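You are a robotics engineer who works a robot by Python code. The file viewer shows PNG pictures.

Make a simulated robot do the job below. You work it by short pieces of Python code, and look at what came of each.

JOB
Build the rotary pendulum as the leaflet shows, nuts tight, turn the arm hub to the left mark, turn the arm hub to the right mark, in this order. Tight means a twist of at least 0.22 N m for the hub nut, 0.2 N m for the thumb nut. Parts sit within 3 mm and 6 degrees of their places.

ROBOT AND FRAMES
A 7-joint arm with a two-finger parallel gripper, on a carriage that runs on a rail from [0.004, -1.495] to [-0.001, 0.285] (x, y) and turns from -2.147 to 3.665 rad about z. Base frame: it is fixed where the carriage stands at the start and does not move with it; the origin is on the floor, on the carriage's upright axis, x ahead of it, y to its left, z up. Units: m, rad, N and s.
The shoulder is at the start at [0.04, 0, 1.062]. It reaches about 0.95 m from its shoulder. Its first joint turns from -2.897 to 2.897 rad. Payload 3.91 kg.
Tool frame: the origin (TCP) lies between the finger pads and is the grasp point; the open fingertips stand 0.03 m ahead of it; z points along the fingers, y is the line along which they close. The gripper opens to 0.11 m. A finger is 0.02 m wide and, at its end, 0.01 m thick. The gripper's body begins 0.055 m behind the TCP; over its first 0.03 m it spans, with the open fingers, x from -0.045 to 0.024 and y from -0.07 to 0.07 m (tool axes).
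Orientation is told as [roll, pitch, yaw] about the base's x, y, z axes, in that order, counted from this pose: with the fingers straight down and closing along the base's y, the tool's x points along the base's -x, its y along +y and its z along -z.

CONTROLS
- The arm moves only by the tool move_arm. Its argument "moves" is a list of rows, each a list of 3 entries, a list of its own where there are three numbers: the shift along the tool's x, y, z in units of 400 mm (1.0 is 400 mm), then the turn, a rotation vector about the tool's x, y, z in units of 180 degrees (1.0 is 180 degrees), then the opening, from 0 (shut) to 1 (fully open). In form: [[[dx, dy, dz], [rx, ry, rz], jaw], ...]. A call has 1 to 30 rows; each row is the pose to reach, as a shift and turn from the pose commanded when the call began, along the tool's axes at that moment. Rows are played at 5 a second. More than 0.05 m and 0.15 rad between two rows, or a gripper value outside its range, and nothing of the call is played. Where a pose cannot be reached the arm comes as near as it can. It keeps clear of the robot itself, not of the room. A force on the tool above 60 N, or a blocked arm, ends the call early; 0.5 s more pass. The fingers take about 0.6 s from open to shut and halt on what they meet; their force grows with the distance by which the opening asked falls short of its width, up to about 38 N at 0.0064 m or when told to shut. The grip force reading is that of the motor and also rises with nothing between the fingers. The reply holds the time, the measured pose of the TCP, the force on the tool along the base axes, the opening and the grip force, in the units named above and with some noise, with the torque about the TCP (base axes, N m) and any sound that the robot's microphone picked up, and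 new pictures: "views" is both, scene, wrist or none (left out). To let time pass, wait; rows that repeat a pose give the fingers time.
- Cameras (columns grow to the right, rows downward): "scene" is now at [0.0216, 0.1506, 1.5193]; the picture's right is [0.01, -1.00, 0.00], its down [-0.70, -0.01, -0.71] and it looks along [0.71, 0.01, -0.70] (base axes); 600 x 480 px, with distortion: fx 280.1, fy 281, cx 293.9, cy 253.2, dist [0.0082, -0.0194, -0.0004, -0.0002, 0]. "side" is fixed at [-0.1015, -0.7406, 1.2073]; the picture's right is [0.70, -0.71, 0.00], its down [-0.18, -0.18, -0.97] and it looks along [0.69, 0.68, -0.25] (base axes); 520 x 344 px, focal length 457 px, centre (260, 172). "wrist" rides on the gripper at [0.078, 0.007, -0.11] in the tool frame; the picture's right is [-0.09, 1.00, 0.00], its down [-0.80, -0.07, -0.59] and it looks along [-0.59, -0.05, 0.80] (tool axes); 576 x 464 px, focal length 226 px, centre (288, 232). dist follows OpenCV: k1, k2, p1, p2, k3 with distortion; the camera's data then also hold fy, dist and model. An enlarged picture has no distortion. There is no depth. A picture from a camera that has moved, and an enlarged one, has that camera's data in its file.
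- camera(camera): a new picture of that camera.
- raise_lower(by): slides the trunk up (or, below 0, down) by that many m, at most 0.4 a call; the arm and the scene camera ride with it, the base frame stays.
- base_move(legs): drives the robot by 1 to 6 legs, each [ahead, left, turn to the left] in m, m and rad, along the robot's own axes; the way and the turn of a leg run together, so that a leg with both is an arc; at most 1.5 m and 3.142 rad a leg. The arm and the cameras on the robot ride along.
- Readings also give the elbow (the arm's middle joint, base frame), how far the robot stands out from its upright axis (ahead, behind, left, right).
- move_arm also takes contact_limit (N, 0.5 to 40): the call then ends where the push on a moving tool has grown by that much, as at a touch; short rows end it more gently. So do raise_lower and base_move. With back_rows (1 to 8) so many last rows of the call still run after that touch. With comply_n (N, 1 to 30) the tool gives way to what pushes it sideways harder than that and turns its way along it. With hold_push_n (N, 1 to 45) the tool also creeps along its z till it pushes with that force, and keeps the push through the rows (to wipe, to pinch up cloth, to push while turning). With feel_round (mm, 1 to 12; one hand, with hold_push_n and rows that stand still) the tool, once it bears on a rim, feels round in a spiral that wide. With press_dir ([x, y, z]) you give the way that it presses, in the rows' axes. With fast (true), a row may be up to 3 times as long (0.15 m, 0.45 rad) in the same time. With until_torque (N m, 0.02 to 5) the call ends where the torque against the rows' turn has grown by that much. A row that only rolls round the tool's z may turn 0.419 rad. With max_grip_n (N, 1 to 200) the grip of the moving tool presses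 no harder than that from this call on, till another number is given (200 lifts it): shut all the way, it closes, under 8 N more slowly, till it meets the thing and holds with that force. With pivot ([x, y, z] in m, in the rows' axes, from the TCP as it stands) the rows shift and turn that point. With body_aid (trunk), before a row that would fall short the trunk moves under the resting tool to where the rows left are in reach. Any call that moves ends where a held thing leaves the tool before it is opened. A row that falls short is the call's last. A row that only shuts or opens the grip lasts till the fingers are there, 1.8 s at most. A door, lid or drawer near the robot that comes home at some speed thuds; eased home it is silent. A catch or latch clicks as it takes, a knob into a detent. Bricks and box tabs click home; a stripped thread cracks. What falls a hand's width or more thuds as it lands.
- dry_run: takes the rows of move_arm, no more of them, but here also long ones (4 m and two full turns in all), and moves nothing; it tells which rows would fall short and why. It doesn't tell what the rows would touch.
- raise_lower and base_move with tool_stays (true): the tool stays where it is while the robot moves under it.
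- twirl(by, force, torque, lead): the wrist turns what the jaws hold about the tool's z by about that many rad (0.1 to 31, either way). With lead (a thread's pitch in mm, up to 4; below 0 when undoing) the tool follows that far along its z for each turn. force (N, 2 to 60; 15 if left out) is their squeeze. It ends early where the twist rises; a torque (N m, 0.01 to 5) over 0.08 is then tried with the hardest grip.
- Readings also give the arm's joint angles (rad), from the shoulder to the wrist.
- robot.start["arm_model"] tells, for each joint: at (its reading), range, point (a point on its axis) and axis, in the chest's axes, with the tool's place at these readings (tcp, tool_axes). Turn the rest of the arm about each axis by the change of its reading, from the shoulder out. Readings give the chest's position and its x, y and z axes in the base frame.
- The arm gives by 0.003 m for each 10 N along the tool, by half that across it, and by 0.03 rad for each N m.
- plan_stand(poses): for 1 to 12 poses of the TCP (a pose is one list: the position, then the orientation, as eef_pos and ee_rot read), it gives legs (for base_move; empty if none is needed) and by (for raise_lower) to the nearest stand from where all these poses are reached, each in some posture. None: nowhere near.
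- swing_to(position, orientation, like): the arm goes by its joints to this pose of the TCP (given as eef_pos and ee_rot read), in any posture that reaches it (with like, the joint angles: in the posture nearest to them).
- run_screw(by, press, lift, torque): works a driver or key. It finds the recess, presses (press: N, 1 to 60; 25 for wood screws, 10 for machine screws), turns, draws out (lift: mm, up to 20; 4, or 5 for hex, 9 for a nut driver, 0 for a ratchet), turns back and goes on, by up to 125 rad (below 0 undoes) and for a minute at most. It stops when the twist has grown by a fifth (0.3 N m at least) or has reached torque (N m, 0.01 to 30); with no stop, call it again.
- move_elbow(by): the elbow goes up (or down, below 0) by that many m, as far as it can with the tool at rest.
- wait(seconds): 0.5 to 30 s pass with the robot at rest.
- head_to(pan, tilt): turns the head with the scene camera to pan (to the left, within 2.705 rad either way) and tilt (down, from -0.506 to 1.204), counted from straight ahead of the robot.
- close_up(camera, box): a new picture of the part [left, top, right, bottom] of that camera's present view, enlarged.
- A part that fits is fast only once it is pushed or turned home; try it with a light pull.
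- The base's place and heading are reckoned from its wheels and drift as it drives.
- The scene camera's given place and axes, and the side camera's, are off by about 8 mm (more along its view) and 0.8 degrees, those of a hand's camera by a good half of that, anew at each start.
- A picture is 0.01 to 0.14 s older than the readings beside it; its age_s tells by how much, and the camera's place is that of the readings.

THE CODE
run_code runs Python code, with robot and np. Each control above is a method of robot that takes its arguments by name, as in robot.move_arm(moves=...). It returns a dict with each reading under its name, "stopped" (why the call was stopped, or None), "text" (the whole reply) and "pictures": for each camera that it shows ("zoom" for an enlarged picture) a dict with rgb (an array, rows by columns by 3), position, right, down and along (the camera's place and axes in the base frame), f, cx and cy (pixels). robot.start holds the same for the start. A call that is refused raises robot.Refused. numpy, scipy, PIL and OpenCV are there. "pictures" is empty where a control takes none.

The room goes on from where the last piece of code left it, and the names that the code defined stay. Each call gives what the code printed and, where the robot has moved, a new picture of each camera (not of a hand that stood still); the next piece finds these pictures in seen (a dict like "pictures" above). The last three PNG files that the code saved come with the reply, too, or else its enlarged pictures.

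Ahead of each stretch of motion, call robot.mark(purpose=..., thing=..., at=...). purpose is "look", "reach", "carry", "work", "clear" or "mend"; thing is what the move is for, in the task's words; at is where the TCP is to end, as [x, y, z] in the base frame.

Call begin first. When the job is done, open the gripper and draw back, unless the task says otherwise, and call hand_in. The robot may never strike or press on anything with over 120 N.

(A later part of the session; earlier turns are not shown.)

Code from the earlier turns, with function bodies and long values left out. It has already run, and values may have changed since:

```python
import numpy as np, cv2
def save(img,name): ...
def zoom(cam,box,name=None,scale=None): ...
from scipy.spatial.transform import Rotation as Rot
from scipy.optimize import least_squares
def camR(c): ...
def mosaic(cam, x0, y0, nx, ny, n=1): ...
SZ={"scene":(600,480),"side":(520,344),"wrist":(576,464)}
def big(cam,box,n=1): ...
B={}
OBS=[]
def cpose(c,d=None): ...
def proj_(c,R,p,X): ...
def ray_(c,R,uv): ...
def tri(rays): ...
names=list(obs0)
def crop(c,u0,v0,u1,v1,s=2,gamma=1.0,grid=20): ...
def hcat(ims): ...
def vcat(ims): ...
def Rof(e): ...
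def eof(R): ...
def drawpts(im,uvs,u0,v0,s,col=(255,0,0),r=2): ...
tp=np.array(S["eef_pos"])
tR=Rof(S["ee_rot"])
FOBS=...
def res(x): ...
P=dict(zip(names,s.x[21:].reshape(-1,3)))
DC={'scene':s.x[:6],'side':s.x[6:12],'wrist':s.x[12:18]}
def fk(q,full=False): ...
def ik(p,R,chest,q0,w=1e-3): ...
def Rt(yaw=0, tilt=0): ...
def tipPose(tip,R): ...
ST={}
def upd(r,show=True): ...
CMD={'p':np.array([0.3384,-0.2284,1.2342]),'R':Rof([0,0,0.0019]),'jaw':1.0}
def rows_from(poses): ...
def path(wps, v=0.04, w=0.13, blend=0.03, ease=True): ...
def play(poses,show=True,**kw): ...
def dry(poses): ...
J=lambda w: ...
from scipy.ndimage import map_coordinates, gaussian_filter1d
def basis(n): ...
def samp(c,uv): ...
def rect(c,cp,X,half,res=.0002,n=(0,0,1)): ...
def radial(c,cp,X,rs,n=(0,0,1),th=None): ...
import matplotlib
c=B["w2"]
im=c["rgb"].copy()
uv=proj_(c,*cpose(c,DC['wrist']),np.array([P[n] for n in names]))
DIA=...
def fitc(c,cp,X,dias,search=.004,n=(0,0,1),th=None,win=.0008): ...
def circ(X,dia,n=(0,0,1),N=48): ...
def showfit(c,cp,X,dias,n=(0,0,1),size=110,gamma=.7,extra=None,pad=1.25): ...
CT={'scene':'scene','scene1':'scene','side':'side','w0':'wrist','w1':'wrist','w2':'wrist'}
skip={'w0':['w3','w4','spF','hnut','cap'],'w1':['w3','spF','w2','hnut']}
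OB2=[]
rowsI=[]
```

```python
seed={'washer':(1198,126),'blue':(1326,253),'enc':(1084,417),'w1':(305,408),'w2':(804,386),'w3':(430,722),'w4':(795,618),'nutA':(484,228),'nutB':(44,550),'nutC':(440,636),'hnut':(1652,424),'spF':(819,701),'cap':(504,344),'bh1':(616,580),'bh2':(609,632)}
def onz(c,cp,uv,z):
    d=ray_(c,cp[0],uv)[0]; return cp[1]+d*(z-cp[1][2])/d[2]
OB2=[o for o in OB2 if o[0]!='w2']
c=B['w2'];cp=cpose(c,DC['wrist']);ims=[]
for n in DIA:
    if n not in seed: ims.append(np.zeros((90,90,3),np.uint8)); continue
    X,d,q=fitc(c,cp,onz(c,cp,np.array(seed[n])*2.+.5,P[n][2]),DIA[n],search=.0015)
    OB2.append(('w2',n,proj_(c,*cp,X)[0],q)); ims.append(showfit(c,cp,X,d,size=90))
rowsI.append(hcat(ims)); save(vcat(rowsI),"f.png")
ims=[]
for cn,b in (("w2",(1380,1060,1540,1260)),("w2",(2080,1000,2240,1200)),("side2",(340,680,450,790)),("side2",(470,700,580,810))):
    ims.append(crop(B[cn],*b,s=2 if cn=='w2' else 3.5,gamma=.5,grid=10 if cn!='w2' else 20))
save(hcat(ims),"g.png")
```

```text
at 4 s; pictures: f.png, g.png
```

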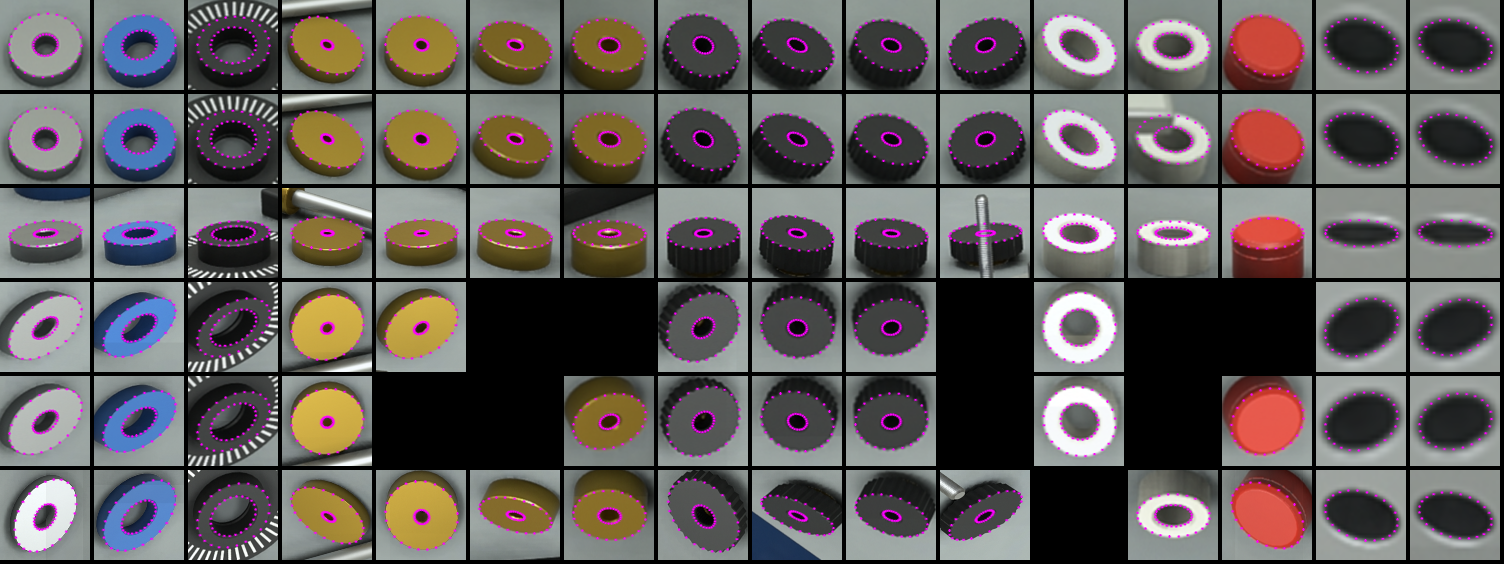

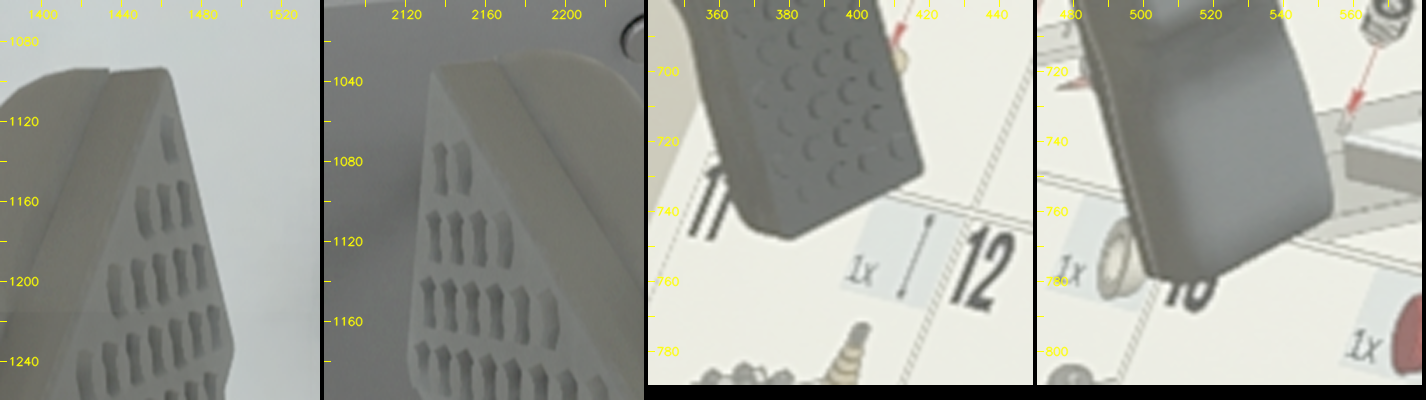

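```python
RmN=Rot.from_euler('z',5,degrees=True).as_matrix()@np.array([[0,1,0],[-.804,0,-.5946],[-.5946,0,.804]]).T
U,_,Vt=np.linalg.svd(RmN);RmN=U@Vt; pmN=np.array([.078,.0068,-.11])
def toolmeas(c,p,R):
    Rc=camR(c); R2=Rc@RmN.T; Rm_=Rot.from_matrix([R,R2]).mean().as_matrix()
    return (p+np.array(c["position"])-R2@pmN)/2,Rm_
POSE={0:toolmeas(B['w0'],tp,tR),1:toolmeas(B['w1'],*B['w1']['tp']),2:toolmeas(B['w2'],*B['w2']['tp'])}
VIEW={'scene':('scene',0),'sceneF':('scene',0),'scene1':('scene',1),'side':('side',1),'sideF':('side',0),'side2':('side',2),'w0':('wrist',0),'w0F':('wrist',0),'w1':('wrist',1),'w2':('wrist',2)}
FO=[(cn,sy,sx,uv,.11) for cn,(sy,sx),uv in FOBS]+[('w2',-1,1,(1463,1093),.075),('w2',-1,-1,(1496.5,1237),.075),('w2',1,1,(2133,1032),.075),('w2',1,-1,(2121,1188),.075),
('side2',1,1,(380.3,748.3),.075),('side2',1,-1,(419,729.5),.075),('side2',-1,1,(501,779.5),.075)]
PO=[(cn,n,uv,.35 if cn!='w2' else .6) for cn,n,uv,q in OB2 if not(cn=='scene1' and n=='spF')]+[(cn,n,uv,1.2) for cn,n,uv in OBS if n not in DIA and n not in('tFL','tFR')]
GROUPS=[['w1','w2','w3','w4'],['nutA','nutB','nutC'],['spN','spF'],['bh1','bh2']]
CAL={'scene':DC['scene'].copy(),'side':DC['side'].copy(),'wrist':DC['wrist'].copy(),'base':np.zeros(3),'fing':np.array([.0304,.0097,.0004])}
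DP={}
def tpose(k,dp=None,cal=None):
    cal=cal or CAL; d=(dp or DP).get(k,np.zeros(6)); p,R=POSE[k]
    p=p+d[:3]; R=Rot.from_rotvec(d[3:]).as_matrix()@R
    if k==0:
        Rz=Rot.from_rotvec([0,0,cal['base'][2]]).as_matrix(); p=Rz@p+np.r_[cal['base'][:2],0]; R=Rz@R
    return p,R
def wcam(p,R,cal=None):
    d=(cal or CAL)['wrist']; return R@RmN@Rot.from_rotvec(d[3:]).as_matrix(), p+R@(pmN+RmN@d[:3])
def vpose(cn,dp=None,cal=None):
    cal=cal or CAL; t,k=VIEW[cn]
    if t=='wrist': return wcam(*tpose(k,dp,cal),cal)
    R,p=cpose(B[cn],cal[t])
    if t=='scene' and k==0:
        Rz=Rot.from_rotvec([0,0,cal['base'][2]]).as_matrix(); p=Rz@p+np.r_[cal['base'][:2],0]; R=Rz@R
    return R,p
def solve(show=True):
    global DP
    pn=sorted({o[1] for o in PO}); ks=sorted(POSE); ck=list(CAL)
    def unpack(x):
        i=0;cal={}
        for k in ck: cal[k]=x[i:i+len(CAL[k])]; i+=len(CAL[k])
        dp={k:x[i+6*j:i+6*j+6] for j,k in enumerate(ks)}; i+=6*len(ks)
        return cal,dp,x[i:].reshape(-1,3)
    byv={}
    for o in PO: byv.setdefault(o[0],[]).append(o)
    byv={cn:(np.array([pn.index(o[1]) for o in l]),np.array([o[2] for o in l]),np.array([o[3] for o in l])[:,None]) for cn,l in byv.items()}
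    def res(x):
        cal,dp,Pp=unpack(x); cp={cn:vpose(cn,dp,cal) for cn in VIEW}; r=[]
        for cn,(ix,uv,sg) in byv.items(): r.append(((proj_(B[cn],*cp[cn],Pp[ix])-uv)/sg).ravel())
        fz,fw,fo=cal['fing']; tps={k:tpose(k,dp,cal) for k in ks}
        for cn,sy,sx,uv,wd in FO:
            p,R=tps[VIEW[cn][1]]; r.append((proj_(B[cn],*cp[cn],R@np.array([sx*fw,sy*(wd/2+fo),fz])+p)[0]-uv)/(1.5 if cn[0]=='w' else .8))
        for k,s in (('scene',1),('side',1),('wrist',.6)): r.append(cal[k]/np.r_[np.array([.005,.005,.008])*s,np.radians([.6]*3)*s])
        r.append(cal['base']/[.001,.002,.002]); r.append((cal['fing']-[.03,.01,0])/[.001,.0005,.0005])
        for k in ks: r.append(dp[k]/np.r_[[.0004]*3,[.001]*3])
        for g in GROUPS:
            zs=Pp[[pn.index(n) for n in g],2]; r.append((zs-zs.mean())/.0001)
        return np.concatenate(r)
    x0=np.concatenate([CAL[k] for k in ck]+[DP.get(k,np.zeros(6)) for k in ks]+[P[n] for n in pn])
    s=least_squares(res,x0,loss='soft_l1',f_scale=2,x_scale=1e-3)
    cal,dp,Pp=unpack(s.x); CAL.update(cal); DP=dp; P.update(zip(pn,Pp))
    sd=unpack(np.sqrt(np.diag(np.linalg.inv(s.jac.T@s.jac))))
    i=0
    for cn,(ix,uv,sg) in byv.items():
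        e=s.fun[i:i+2*len(ix)].reshape(-1,2)*sg; i+=2*len(ix); print(cn,'rms px',np.sqrt((e**2).mean()).round(2),end='; ')
    print('\nfingers',s.fun[i:i+2*len(FO)].round(1))
    for k in ck: print(k,(cal[k]*1e3).round(1),(sd[0][k]*1e3).round(1))
    for k in ks: print('pose',k,(dp[k]*1e3).round(1))
    if show:
        for j,n in enumerate(pn): print(n,Pp[j],(sd[2][j]*1e3).round(1))
solve()
save(np.zeros((8,8,3),np.uint8),"f.png")
```

```text
scene rms px 0.31; scene1 rms px 0.17; side rms px 0.42; w0 rms px 0.39; w1 rms px 0.14; w2 rms px 0.3; 
fingers [-0.9  0.3 -0.2  1.3 -0.5  0.1  0.3  0.3  1.6  1.  -0.2  0.3 -1.  -0.5  0.6  0.2 -0.3  0.2 -0.  -0.1  1.2  0.3  0.9 -2.4 -1.2  0.8  0.7 -0.7 -0.  -0.1]
scene [-3.1 -6.6 -3.   9.1 -7.2 -6.7] [0.8 0.8 1.  0.6 0.9 0.8]
side [ 0.  -1.4  2.8  6.7 -1.2  1.9] [0.9 1.  1.1 0.4 1.1 0.5]
wrist [ -7.    3.2  -0.6   6.2 -10.1   7.8] [0.2 0.6 0.8 0.9 0.9 0.8]
base [-0.1  0.  -0. ] [0.1 0.2 0.3]
fing [30.3  9.8  0.8] [0.9 0.1 0.1]
pose 0 [ 0.3 -0.1  0.4  0.1 -0.2  0.1]
pose 1 [-0.2  0.2 -0.4  0.7  0.1 -0.3]
pose 2 [-0.1 -0.2 -0.  -0.3  0.3  0.2]
bFL [0.6517 0.2236 0.7946] [0.9 0.9 1.3]
bFR [0.6519 0.0674 0.7952] [1.  0.8 1.3]
bh1 [ 0.6588 -0.078   0.8095] [0.5 0.4 1.1]
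bh2 [ 0.7036 -0.1002  0.8095] [0.6 0.4 1.1]
blue [0.5237 0.285  0.7932] [0.6 0.6 1.1]
cap [ 0.5233 -0.0823  0.7934] [0.4 0.3 1.1]
enc [0.5921 0.1934 0.7933] [0.6 0.5 1.1]
hnut [0.6281 0.4952 0.7932] [0.9 0.9 1.1]
hubtop [0.7298 0.1455 1.0359] [1.  0.8 1.1]
nutA [ 0.4772 -0.0659  0.7934] [0.4 0.3 1.1]
nutB [ 0.6104 -0.4113  0.7934] [0.6 0.5 1.1]
nutC [ 0.7097 -0.2262  0.7934] [0.6 0.5 1.1]
pBR [0.8098 0.0665 0.9543] [1.2 0.8 1.2]
pFL [0.6513 0.2251 0.9562] [0.9 0.9 1.2]
pFR [0.6507 0.0658 0.9565] [0.9 0.7 1.1]
ptr [0.6707 0.1456 0.9602] [1.  0.8 1.1]
shaft [ 0.5937 -0.0463  0.795 ] [0.8 0.6 1.2]
spF [0.8233 0.0205 0.7894] [0.8 0.6 1.1]
spN [ 0.4737 -0.323   0.7894] [0.5 0.4 1.1]
sq [0.6546 0.4223 0.79  ] [1.1 1.2 1.3]
st1 [0.5306 0.4112 0.8367] [1.  1.1 1.3]
st2 [0.58   0.4152 0.8373] [1.1 1.1 1.3]
st3 [0.753  0.4302 0.8552] [1.2 1.2 1.3]
w1 [ 0.5435 -0.1957  0.7917] [0.5 0.4 1.1]
w2 [0.5592 0.0524 0.7916] [0.5 0.4 1.1]
w3 [ 0.8101 -0.2967  0.7917] [0.8 0.6 1.1]
w4 [0.7232 0.0187 0.7917] [0.7 0.5 1.1]
washer [0.4741 0.2197 0.7876] [0.5 0.5 1.1]
at 4 s; pictures: f.png
```

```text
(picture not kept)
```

```python
p2,R2=tpose(2); print(p2-CMD['p'],Rot.from_matrix(R2@CMD['R'].T).as_rotvec())
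CMD['p']=p2.copy()
ZT=0.7798
def tcp(tip,R): return np.array(tip,float)-0.0303*R[:,2]
Rg=Rt(0,10)
encTip=np.array([P['enc'][0]+.0005,P['enc'][1],ZT+.0065])
robot.mark(purpose="reach",thing="encoder disc",at=[float(a) for a in tcp(encTip,Rg)])
ps=path([(tcp(encTip+[-.015,0,.09],Rg),Rg,J(.052)),(tcp(encTip+[0,0,.025],Rg),Rg,None)])
play(ps)
def wview(name,box=(150,90,450,290)):
    c=big("wrist",box); c['tp']=(ST['p'].copy(),ST['R'].copy()); c['cmd']=(CMD['p'].copy(),CMD['R'].copy()); B[name]=c; return c
c=wview('w3',(100,0,576,280))
pm,Rm_=toolmeas(c,*c['tp']); print(pm-CMD['p'])
cp=wcam(pm,Rm_)
ims=[]
for n in ['enc','w2','blue','w4']:
    try:
        X,d,q=fitc(c,cp,P[n],DIA[n],search=.003); print(n,((X-P[n])*1e3).round(1),d.round(1),round(q,2)); ims.append(showfit(c,cp,X,d,size=200))
    except Exception as e: print(n,e)
save(hcat(ims),"f.png")
```

```text
[0.0022 0.0022 0.0008] [-0.0005  0.0009 -0.0004]
t=6.3 p=[0.5865 0.1899 0.8416] rot=[ 0.    -0.173 -0.002] F=[-0.6, 0.0, 0.1] T=[0.0, 0.02, -0.01] w=0.0518 g=0.0 chest=[0.0007 0.0739 1.0628] stop=None
    ["joints allow a turn about the tool's z of: [3.665, -4.014]"]
    meas-cmd mm [-0.9 -3.5  0.5] mrad [ 0.   1.5 -2. ] q [-0.126  0.75   0.127  1.777 -0.278  0.464  0.456]
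[-0.0002 -0.0034  0.0007]
enc [-1.   0.1  0. ] [20.8 33.6] 0.65
w2 [-0.7  0.5  0. ] [ 8.2 39.8] 0.54
blue [-0.8 -0.4  0. ] [20.7 43.9] 0.58
w4 [-2.4 -3.   0. ] [ 7.5 25.6] 0.21
at 6 s; pictures: scene, wrist, side, f.png
```

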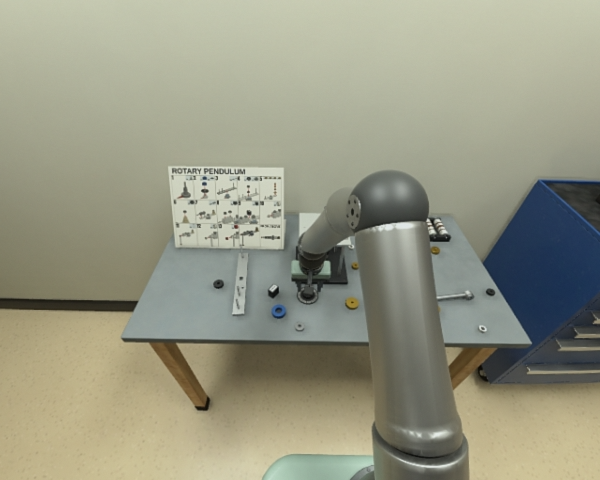

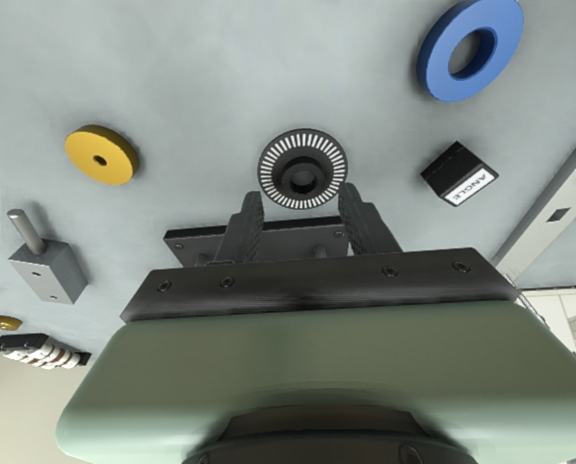

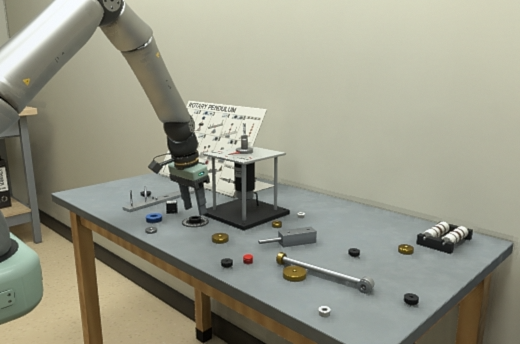

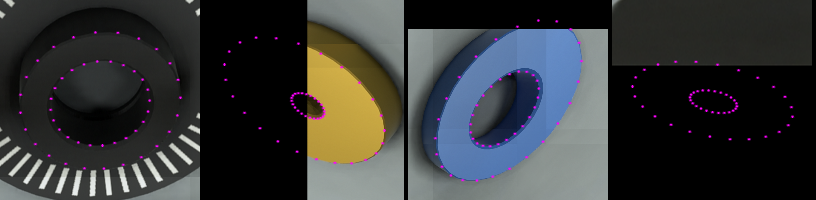

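```python
def sync(c=None):
    if c is None: c=robot.camera(camera="wrist")["pictures"]["wrist"]
    pm,Rm_=toolmeas(c,ST['p'],ST['R']); ST['pm'],ST['Rm']=pm,Rm_
    d=pm-CMD['p']; CMD['p']=pm.copy(); return d
sync(c)
play(path([(tcp(encTip+[-.0005,0,0],Rg),Rg,None)],v=.012))
print(sync())
play([(CMD['p'],CMD['R'],0.0)],max_grip_n=25)
c=wview('w4',(200,100,400,280)); print(sync(c))
save(cv2.resize(c["rgb"],None,fx=.5,fy=.5,interpolation=cv2.INTER_AREA),"f.png")
```

```text
t=7.4 p=[0.5858 0.1944 0.8166] rot=[-0.001 -0.173 -0.002] F=[0.6, 1.1, -1.0] T=[0.01, -0.01, 0.02] w=0.0518 g=0.2 chest=[0.0007 0.074  1.0628] stop=None
    ["joints allow a turn about the tool's z of: [3.665, -4.189]"]
    meas-cmd mm [-1.1  1.   0.5] mrad [-1.   1.5 -2.2] q [-0.148  0.801  0.106  1.773 -0.286  0.415  0.473]
[-0.0007  0.0001  0.0009]
t=8.7 p=[0.5857 0.1945 0.8172] rot=[ 0.    -0.173 -0.004] F=[-0.3, -0.5, 0.0] T=[0.0, 0.0, 0.0] w=0.033 g=22.8 chest=[0.0006 0.074  1.0628] stop=None
    ['mean force: [0.1, 0.18, 0.07]', "joints allow a turn about the tool's z of: [3.665, -4.189]"]
    meas-cmd mm [-0.5  1.   0.2] mrad [ 0.   1.5 -4. ] q [-0.148  0.799  0.106  1.777 -0.284  0.414  0.473]
[-0.0003  0.0008 -0.0002]
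at 9 s; pictures: scene, wrist, side, f.png
```

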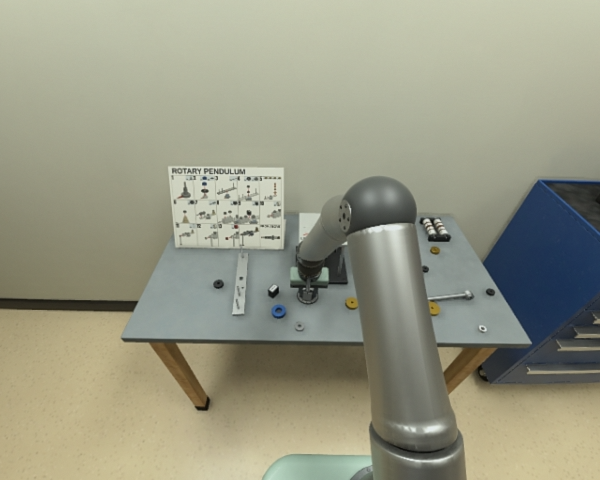

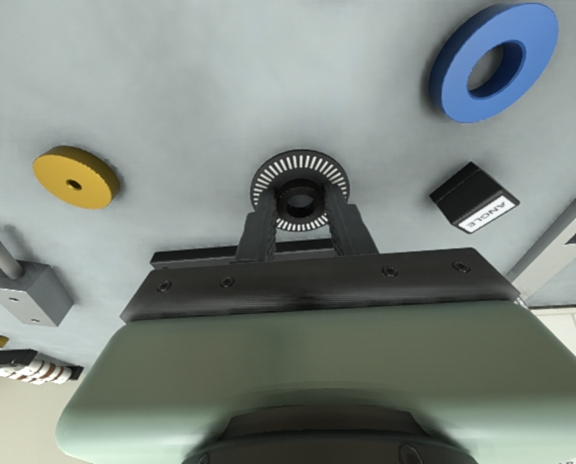

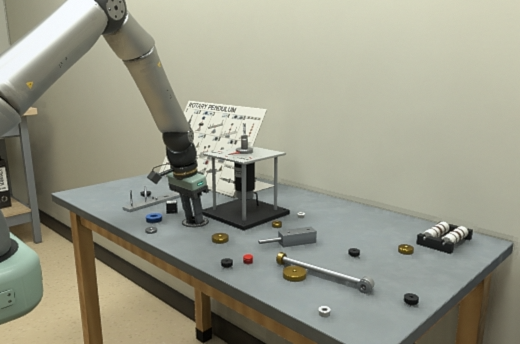

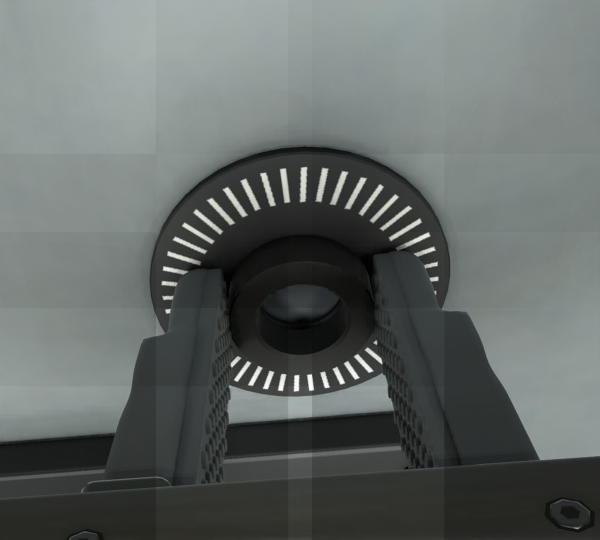

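```python
def sil(c,cp,A,dirn,rad,s0,s1,win=.0015,N=30):
    # silhouette of a cylinder: its offset across the view, and its radius
    dirn=np.array(dirn,float); A=np.array(A,float); mid=A+dirn*(s0+s1)/2
    v=mid-cp[1]; v-=dirn*(v@dirn); dist=np.linalg.norm(v); v/=dist; e=np.cross(dirn,v)
    ss=np.linspace(s0,s1,N); out=[]
    for sg in(-1,1):
        t=sg*rad+np.linspace(-win,win,61)
        Q=A+ss[:,None,None]*dirn+t[None,:,None]*e
        I=samp(c,proj_(c,*cp,Q.reshape(-1,3)).reshape(N,61,2))
        g=np.linalg.norm(np.gradient(I,axis=1),axis=2); g=np.median(g,0); g=gaussian_filter1d(g,1)
        # the outermost strong peak
        pk=[i for i in range(1,60) if g[i]>=g[i-1] and g[i]>=g[i+1] and g[i]>.45*g.max()]
        i=(max(pk) if sg>0 else min(pk)) if pk else int(np.clip(g.argmax(),1,59))
        o=.5*(g[i-1]-g[i+1])/(g[i-1]-2*g[i]+g[i+1]+1e-12); out.append(t[i]+np.clip(o,-1,1)*(t[1]-t[0]))
    return e,(out[0]+out[1])/2,(out[1]-out[0])/2
def axisfit(views,A,dirn,rad,s0,s1,win=.0015,pr=True):
    E=[];b=[]
    for c,cp in views:
        e,o,r_=sil(c,cp,A,dirn,rad,s0,s1,win); E.append(e);b.append(o)
        if pr: print('   e',e.round(2),'off mm',round(o*1e3,2),'dia',round(r_*2e3,2))
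    return np.array(A)+np.linalg.lstsq(np.array(E),np.array(b),rcond=1e-3)[0]
Z=np.array([0,0,1.])
V=lambda *ns:[(B[n],vpose(n)) for n in ns]
H=np.array([P['hubtop'][0],P['hubtop'][1],0])
print(axisfit(V('scene','scene1','side'),H,Z,.004,1.012,1.032))
print(axisfit(V('scene','scene1','side'),H,Z,.0095,.980,.992))
def ruler(c,cp,A,dirn,s0,s1,half=.03,res=.0001*2,gamma=1.4,step=.005):
    dirn=np.array(dirn,float); v=A+dirn*(s0+s1)/2-cp[1]; v-=dirn*(v@dirn); v/=np.linalg.norm(v); e=np.cross(v,dirn)
    ss=np.arange(s1,s0,-res); t=np.arange(-half,half,res)
    Q=A+ss[:,None,None]*dirn+t[None,:,None]*e
    uv=proj_(c,*cp,Q.reshape(-1,3)).reshape(len(ss),len(t),2).astype(np.float32)
    im=cv2.remap(c["rgb"],uv[...,0],uv[...,1],cv2.INTER_CUBIC); im=(255*(im/255.)**(gamma/2)).astype(np.uint8)
    for s_ in np.arange(np.ceil(s0/step)*step,s1,step):
        y=int(round((s1-s_)/res)); cv2.line(im,(0,y),(10,y),(255,0,0),1); cv2.putText(im,f"{s_*1000:.0f}",(12,y+4),0,.35,(255,0,0),1,cv2.LINE_AA)
    for t_ in np.arange(-np.floor(half/step)*step,half,step):
        x=int(round((t_+half)/res)); L=14 if abs(t_)<1e-6 else 6; cv2.line(im,(x,0),(x,L),(255,0,0),1); cv2.line(im,(x,len(ss)-L),(x,len(ss)),(255,0,0),1)
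    return im
save(hcat([ruler(*V('side')[0],H,Z,.95,1.045),ruler(*V('scene1')[0],H,Z,.95,1.045),ruler(*V('side')[0],np.r_[P['sq'][:2],0],Z,.77,.865),ruler(*V('side')[0],np.r_[P['enc'][:2],0],Z,.77,.81,half=.04)]),"f.png")
def inhand(c,X,dias,n=(0,0,1),search=.003,pose=None,**k):
    p,R=pose or (ST['pm'],ST['Rm']); cp=wcam(p,R)
    X,d,q=fitc(c,cp,X,dias,search=search,n=n,**k); o=R.T@(X-p)
    print('in hand',(o*1e3).round(2),'dia',d.round(2),'q',round(q,2),'at',X); return o,showfit(c,cp,X,d,n=n,size=260)
oh,im=inhand(B['w4'],np.r_[P['enc'][:2],ZT+.014],(20.8,33.2)); save(im,"g.png")
```

```text
e [ 0.01  1.   -0.  ] off mm 0.24 dia 7.73
   e [ 0.12  0.99 -0.  ] off mm 0.22 dia 7.87
   e [-0.73  0.68  0.  ] off mm 0.34 dia 7.08
[0.7296 0.1457 0.    ]
   e [ 0.01  1.   -0.  ] off mm 0.5 dia 20.05
   e [ 0.12  0.99 -0.  ] off mm 0.24 dia 19.53
   e [-0.73  0.68  0.  ] off mm 0.05 dia 20.16
[0.73   0.1458 0.    ]
in hand [-2.07  0.01 23.73] dia [20.79 33.62] q 0.62 at [0.592  0.1943 0.7938]
at 9 s; pictures: f.png, g.png
```

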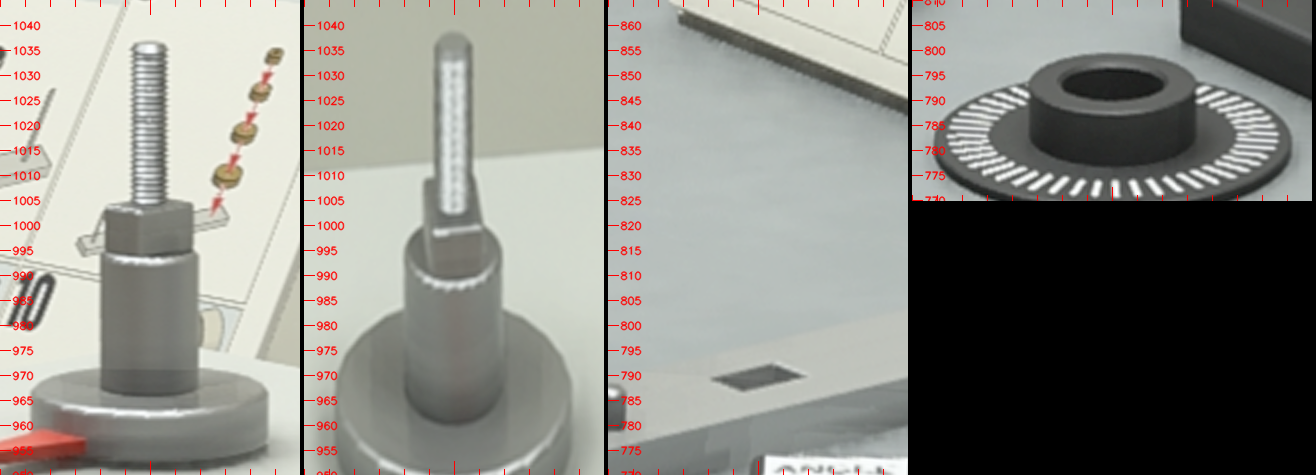

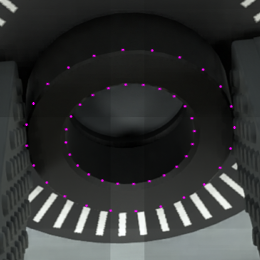

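```python
HUB=np.array([0.7299,0.1457,0])
def at(X,R,o): return np.array(X,float)-R@o
def fl(a): return [float(x) for x in a]
robot.mark(purpose="carry",thing="encoder disc",at=fl(at(HUB+[0,0,.982],Rg,oh)))
p0=CMD['p'].copy()
ps=path([(p0+[-.005,0,.06],Rg,None),(at([.60,.18,1.075],Rg,oh),Rg,None),(at(HUB+[0,0,1.078],Rg,oh),Rg,None),(at(HUB+[0,0,1.056],Rg,oh),Rg,None)],blend=.02)
dry(ps); play(ps); print(sync())
c=wview('w5',(220,110,390,280)); B['s5']=big("side",[210,105,296,162])
cp=wcam(ST['pm'],ST['Rm'])
X=ST['pm']+ST['Rm']@oh; print(X)
im=c["rgb"].copy(); drawpts(im,proj_(c,*cp,np.vstack([circ(X,33.6),circ(HUB+[0,0,1.036],7),circ(HUB+[0,0,.968],48),circ(HUB+[0,0,.995],20)])),0,0,1)
save(hcat([cv2.resize(im,None,fx=.6,fy=.6,interpolation=cv2.INTER_AREA),ruler(B['s5'],vpose('side'),HUB,Z,.97,1.08,half=.045)]),"f.png")
```

```text
every row is in reach
t=11.8 p=[0.7252 0.1456 1.0778] rot=[-0.001 -0.175 -0.002] F=[-0.3, 0.6, -0.1] T=[0.02, 0.0, -0.03] w=0.0328 g=21.5 chest=[0.0007 0.074  1.0624] stop=None
    ["joints allow a turn about the tool's z of: [3.142, -3.491]"]
    meas-cmd mm [ 1.5 -0.1 -1.2] mrad [-1.  -0.5 -2.2] q [-0.01   0.778  0.204  0.983 -0.18   1.222  0.195]
[ 0.0013  0.0001 -0.0019]
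[0.7312 0.1458 1.0541]
at 12 s; pictures: scene, wrist, side, f.png
```

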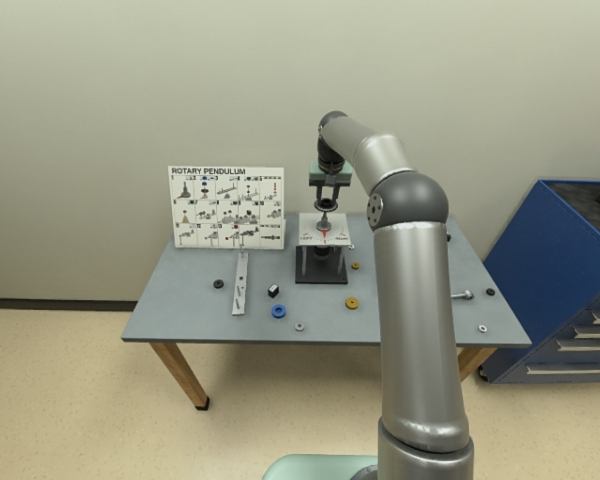

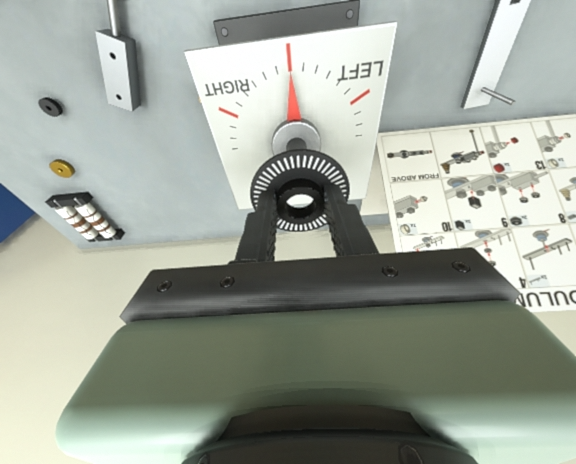

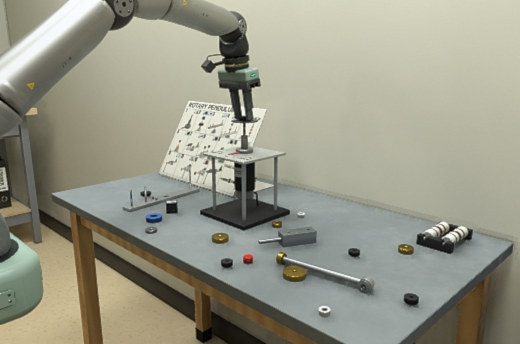

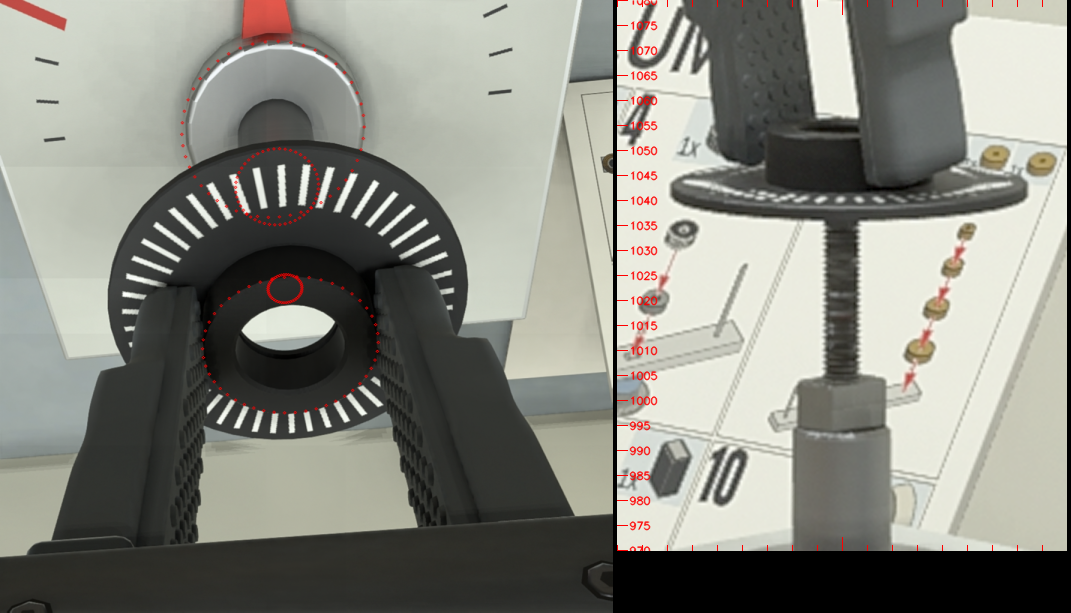

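```python
play(path([(at(HUB+[-.0004,0.0002,1.013],Rg,oh),Rg,None)],v=.012),contact_limit=6); print(sync())
def fixed(Xc,half=.045):
    out=[]
    for cam,cn in(('side','side'),('scene','scene1')):
        c0=robot.camera(camera=cam)["pictures"][cam]; cp=cpose(c0,CAL[cam]); u,v=proj_(c0,*cp,Xc)[0]
        W,H=SZ[cam]; h=half*c0['f']/np.linalg.norm(Xc-cp[1])*1.15
        hw=max(h,W/12); hh=max(h,H/12)
        c=big(cam,[max(0,u-hw),max(0,v-hh),min(W,u+hw),min(H,v+hh)],n=2); out.append((c,cpose(c,CAL[cam])))
    return out
X=ST['pm']+ST['Rm']@oh; print(X)
FV=fixed(X-[0,0,.012])
print('disc',axisfit(FV,X*[1,1,0],Z,.036,X[2]-.0135,X[2]-.0125))
print('stud',axisfit(FV,HUB,Z,.004,1.025,1.032))
c=wview('w6',(240,130,360,250)); cp=wcam(ST['pm'],ST['Rm'])
print(axisfit([(c,cp)],HUB,Z,.004,1.022,1.032))
im=(255*(c["rgb"]/255.)**.6).astype(np.uint8); drawpts(im,proj_(c,*cp,np.vstack([circ(X,33.6),circ(X,20.8),circ(HUB+[0,0,1.036],7,N=12)])),0,0,1)
save(hcat([cv2.resize(im,None,fx=.6,fy=.6,interpolation=cv2.INTER_AREA)]+[ruler(*v,HUB,Z,.965,1.045,half=.042) for v in FV]),"f.png")
```

```text
t=13.8 p=[0.7211 0.1464 1.0371] rot=[ 0.    -0.175 -0.002] F=[0.2, 1.1, -0.6] T=[0.01, -0.07, 0.03] w=0.0328 g=21.8 chest=[0.0007 0.074  1.0624] stop=None
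    ["joints allow a turn about the tool's z of: [3.142, -3.491]"]
    meas-cmd mm [-2.2  0.5  1.1] mrad [-0.  -0.5 -2. ] q [-0.007  0.789  0.197  1.077 -0.182  1.117  0.206]
[-0.0017 -0.0001  0.0011]
[0.7278 0.1458 1.0141]
   e [-0.73  0.68  0.  ] off mm -0.33 dia 74.35
   e [ 0.12  0.99 -0.  ] off mm -0.31 dia 71.62
disc [0.7279 0.1454 0.    ]
   e [-0.73  0.68  0.  ] off mm 0.42 dia 5.86
   e [ 0.12  0.99 -0.  ] off mm 0.15 dia 7.59
stud [0.7295 0.1459 0.    ]
   e [-0.  1.  0.] off mm 0.59 dia 8.05
[0.7299 0.1463 0.    ]
at 14 s; pictures: scene, wrist, side, f.png
```

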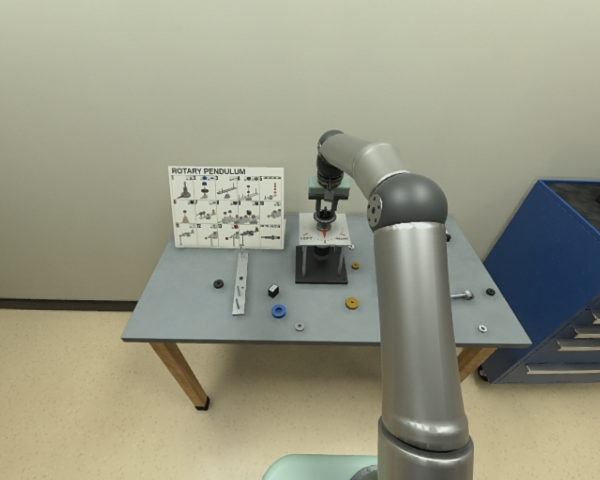

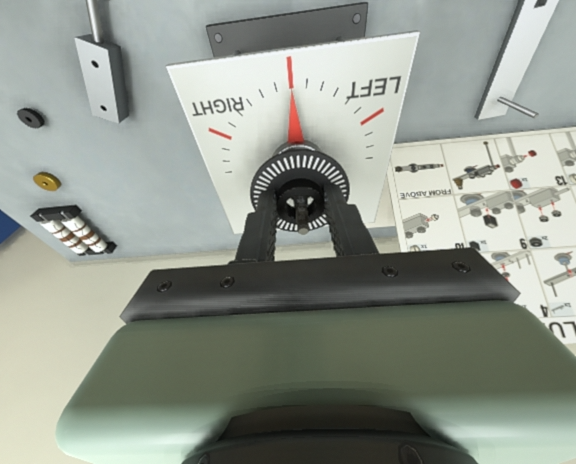

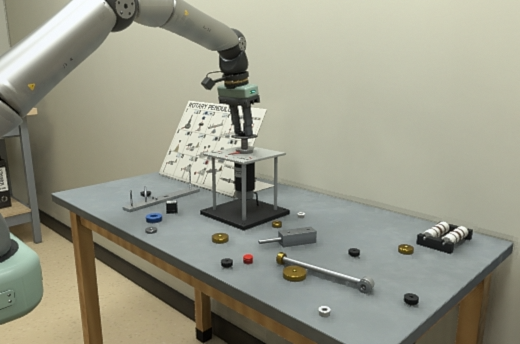

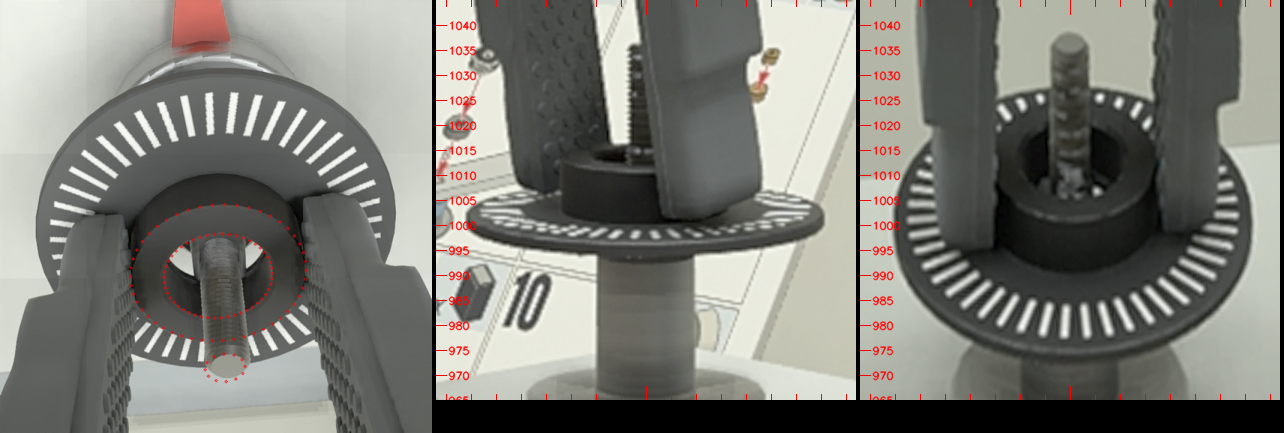

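```python
play(path([(CMD['p']+[.0005,.0004,-.003],Rg,None),(CMD['p']+[.0005,.0004,-.034],Rg,None)],v=.006,blend=0.001),contact_limit=7); print(sync())
X=ST['pm']+ST['Rm']@oh; print(X)
FV=fixed(X-[0,0,.012])
save(hcat([ruler(*v,HUB,Z,.95,1.02,half=.042) for v in FV]),"f.png")
```

```text
t=15.6 p=[0.7215 0.146  1.0039] rot=[ 0.002 -0.175 -0.002] F=[1.7, -1.1, 2.9] T=[0.02, -0.06, 0.05] w=0.0328 g=22.0 chest=[0.0006 0.0739 1.0631] stop=None
    ["joints allow a turn about the tool's z of: [3.142, -3.491]"]
    meas-cmd mm [-0.6 -0.2  0.8] mrad [ 2.  -0.5 -1.7] q [ 0.009  0.817  0.222  1.126 -0.213  1.044  0.229]
[-0.     -0.0006  0.0009]
[0.7282 0.1456 0.981 ]
at 16 s; pictures: scene, wrist, side, f.png
```

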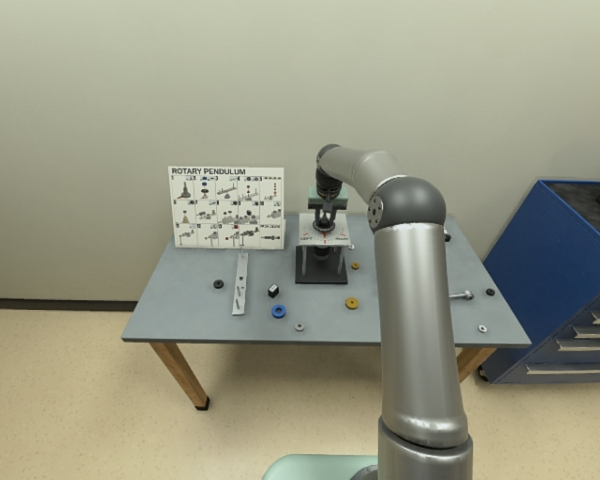

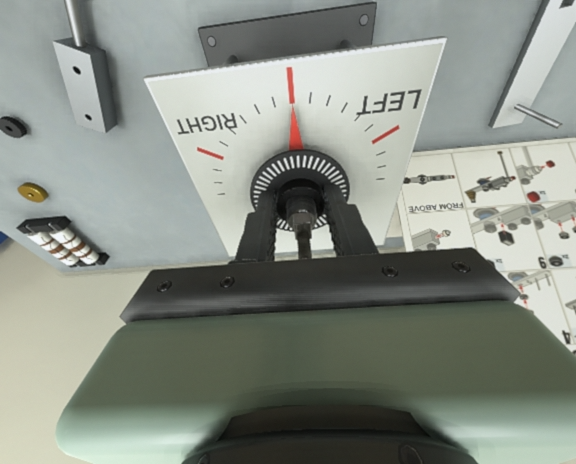

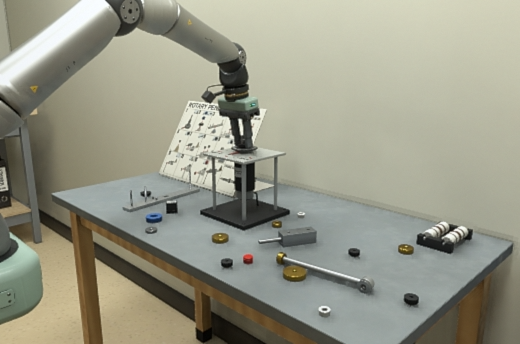

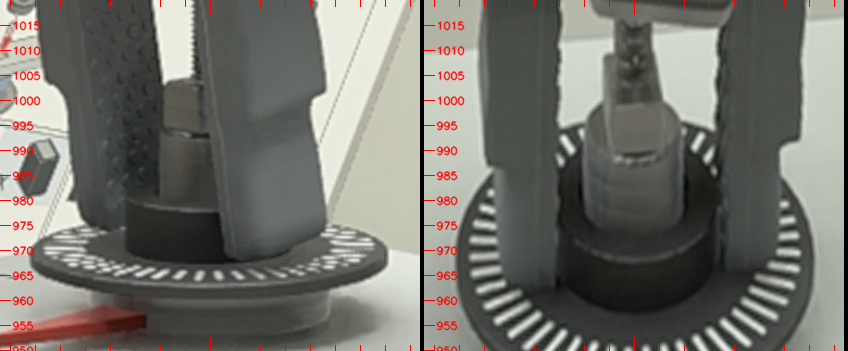

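```python
c=wview('w7',(0,10,576,270))
for k_,n in((3,'w3'),(6,'w6'),(7,'w7')): POSE[k_]=toolmeas(B[n],*B[n]['tp']); VIEW[n]=('wrist',k_)
ims=[]
for cn,ns in(('w3',['enc']),('w7',['nutC','w3','bh1','bh2'])):
    for n in ns:
        cp=vpose(cn); X,d,q=fitc(B[cn],cp,P[n],DIA[n] if n!='enc' else (20.8,33.4),search=.004); print(cn,n,((X-P[n])*1e3).round(1),d.round(1),q)
        PO.append((cn,n,proj_(B[cn],*cp,X)[0],.8)); ims.append(showfit(B[cn],cp,X,d,size=150))
ims2=[]
for cn,n in(('w6','hubtop'),('w7','st3'),('w7','pFL'),('w7','pFR'),('w7','ptr'),('w7','bFL'),('w7','bFR')):
    u,v=proj_(B[cn],*vpose(cn),P[n])[0]; u0,v0=int(u)-50,int(v)-50; im=crop(B[cn],u0,v0,u0+100,v0+100,s=2.2,gamma=.7,grid=10); drawpts(im,[(u,v)],u0,v0,2.2); ims2.append(im); print(cn,n,round(u,1),round(v,1))
save(vcat([hcat(ims),hcat(ims2)]),"f.png")
```

```text
w3 enc [-1.   0.2  0. ] [20.8 33.6] 0.5987131198995606
w7 nutC [-0.4  0.1  0. ] [ 7.5 25.4] 0.3895138888888889
w7 w3 [-0.1  0.3  0. ] [ 8.3 33. ] 0.6318681318681318
w7 bh1 [-0.4  0.2  0. ] [7.2] 0.9230769230769231
w7 bh2 [-0.4  0.3  0. ] [7.1] 0.9560439560439561
w6 hubtop 372.6 611.8
w7 st3 3357.7 697.8
w7 pFL 2682.6 198.4
w7 pFR 852.5 425.6
w7 ptr 1754.1 577.8
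w7 bFL 2183.1 65.8
w7 bFR 1268.3 193.4
at 16 s; pictures: f.png
```

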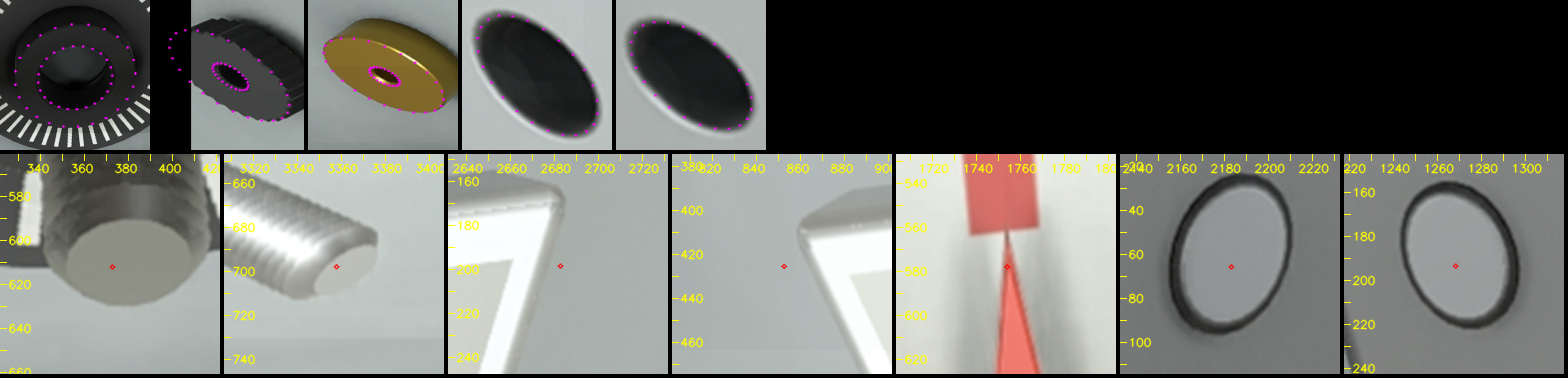

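```python
PO+=[('w6','hubtop',np.array([379.5,610]),1.),('w7','st3',np.array([3362,699.5]),1.),('w7','ptr',np.array([1753.3,559]),3.),('w7','bFL',np.array([2182.5,61]),1.),('w7','bFR',np.array([1270,190.5]),1.)]
solve(show=False)
for n in ['hubtop','blue','enc','w1','sq','st1','st2','st3','hnut','washer']: print(n,P[n])
H=axisfit(V('scene','scene1','side'),HUB,Z,.010,.980,.992); print(H)
p7,R7=tpose(7); oh2,_=inhand(B['w4'],np.r_[P['enc'][:2],P['enc'][2]],(20.8,33.4),pose=toolmeas(B['w4'],*B['w4']['tp'])); print(p7+R7@oh2)
save(np.zeros((8,8,3),np.uint8),"f.png")
```

```text
scene rms px 0.43; scene1 rms px 0.18; side rms px 0.44; w0 rms px 0.46; w1 rms px 0.14; w2 rms px 0.32; w3 rms px 0.13; w7 rms px 0.54; w6 rms px 0.06; 
fingers [-0.9  0.5 -0.2  1.5 -0.5 -0.1  0.2  0.1  1.7  1.   0.   0.3 -1.2 -0.5  0.5  0.1 -0.3  0.  -0.1 -0.2  1.3  0.4  0.9 -2.3 -1.1  0.7  0.8 -0.8 -0.  -0.2]
scene [-2.8 -6.3 -3.3  9.  -7.8 -7.4] [0.6 0.8 0.9 0.6 0.7 0.7]
side [ 0.6 -1.5  2.9  6.6 -2.1  1.7] [0.8 1.  0.8 0.4 0.8 0.5]
wrist [-7.   3.2 -0.6  6.4 -9.7  7.3] [0.1 0.6 0.7 0.8 0.7 0.7]
base [ 0.  0. -0.] [0.1 0.2 0.3]
fing [30.2  9.8  0.8] [0.9 0.1 0.1]
pose 0 [ 0.2 -0.1  0.4  0.  -0.3  0.2]
pose 1 [-0.2  0.3 -0.4  0.6  0.1 -0.1]
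pose 2 [-0.4 -0.1 -0.  -0.2  0.3  0.4]
pose 3 [ 0.3 -0.   0.2  0.  -0.1 -0. ]
pose 6 [-0.  -0.1 -0.  -0.   0.  -0. ]
pose 7 [ 0.1  0.  -0.1 -0.1  0.2 -0.1]
hubtop [0.7297 0.1461 1.0359]
blue [0.5232 0.285  0.7932]
enc [0.5917 0.1936 0.7933]
w1 [ 0.5434 -0.1956  0.7918]
sq [0.654  0.4225 0.7901]
st1 [0.53   0.4113 0.8368]
st2 [0.5793 0.4153 0.8373]
st3 [0.7533 0.4313 0.855 ]
hnut [0.6274 0.4953 0.7932]
washer [0.4736 0.2197 0.7877]
   e [ 0.01  1.   -0.  ] off mm 0.32 dia 19.5
   e [ 0.11  0.99 -0.  ] off mm 0.27 dia 19.52
   e [-0.73  0.68  0.  ] off mm 0.51 dia 20.17
[0.7295 0.146  0.    ]
in hand [-2.46  0.01 24.31] dia [20.87 33.79] q 0.66 at [0.5925 0.1943 0.7933]
[0.7288 0.1456 0.9804]
at 16 s; pictures: f.png
```

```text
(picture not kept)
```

```python
HUB=np.array([0.7294,0.1460,0]); ZT=0.7797
CMD['p']=CMD['p']+[.0003,.0003,-.0009]
def sync(c=None,gain=.6):
    if c is None: c=robot.camera(camera="wrist")["pictures"]["wrist"]
    pm,Rm_=toolmeas(c,ST['p'],ST['R']); d=pm-CMD['p']
    if np.linalg.norm(d)>.002: gain=max(gain,.85)
    CMD['p']=CMD['p']+gain*d; ST['pm']=CMD['p'].copy(); ST['Rm']=Rm_
    return (d*1e3).round(1)
robot.mark(purpose="clear",thing="encoder disc",at=fl(CMD['p']+[-.04,0,.035]))
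play([(CMD['p'],Rg,J(.05))],show=False)
blueTip=np.r_[P['blue'][:2],ZT+.004]
robot.mark(purpose="reach",thing="blue spacer",at=fl(tcp(blueTip,Rg)))
p0=CMD['p'].copy()
ps=path([(p0+[-.008,0,.028],Rg,J(.054)),(p0+[-.09,0.004,.035],Rg,J(.06)),(tcp(blueTip+[.01,-.01,.11],Rg),Rg,J(.062)),(tcp(blueTip+[0,0,.028],Rg),Rg,None)],blend=.02)
play(ps); print(sync())
c=wview('t',(220,110,390,240)); cp=wcam(ST['pm'],ST['Rm'])
X,d,q=fitc(c,cp,P['blue'],DIA['blue'],search=.003); print(((X-P['blue'])*1e3).round(1),d,q)
blueTip[:2]=X[:2]
play(path([(tcp(blueTip,Rg),Rg,None)],v=.012),show=False); print(sync())
play([(CMD['p'],CMD['R'],0.0)]); print(sync(gain=.4))
c=wview('g_blue',(230,140,370,255))
oh,im=inhand(c,np.r_[blueTip[:2],P['blue'][2]],DIA['blue']); save(im,"f.png")
```

```text
t=19.5 p=[0.5177 0.2843 0.8418] rot=[ 0.    -0.178  0.   ] F=[-0.8, 0.4, 0.1] T=[-0.01, 0.01, 0.02] w=0.0617 g=0.1 chest=[0.0005 0.074  1.063 ] stop=None
    ["joints allow a turn about the tool's z of: [3.491, -4.363]"]
    meas-cmd mm [-0.2 -0.7  0.3] mrad [ 0.  -3.5  0. ] q [-0.37   0.689  0.091  1.909 -0.342  0.405  0.742]
[ 0.4 -0.6  0.7]
[-0.1  1.1  0. ] [20.7769 43.8715] 0.7526070763500932
[ 0.7 -0.2 -1.4]
t=21.9 p=[0.5173 0.2863 0.8124] rot=[ 0.    -0.177  0.   ] F=[0.8, 0.1, 0.6] T=[0.03, 0.02, -0.01] w=0.0425 g=22.4 chest=[0.0007 0.074  1.063 ] stop=None
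    ['mean force: [0.18, -0.06, 0.45]', "joints allow a turn about the tool's z of: [3.491, -4.363]"]
    meas-cmd mm [-1.   0.3 -0.3] mrad [ 0.  -2.5  0. ] q [-0.394  0.752  0.063  1.901 -0.351  0.349  0.759]
[0.6 0.1 0.2]
in hand [-0.9  0.  20. ] dia [20.64 43.69] q 0.66 at [0.5229 0.286  0.7932]
at 22 s; pictures: scene, wrist, side, f.png
```

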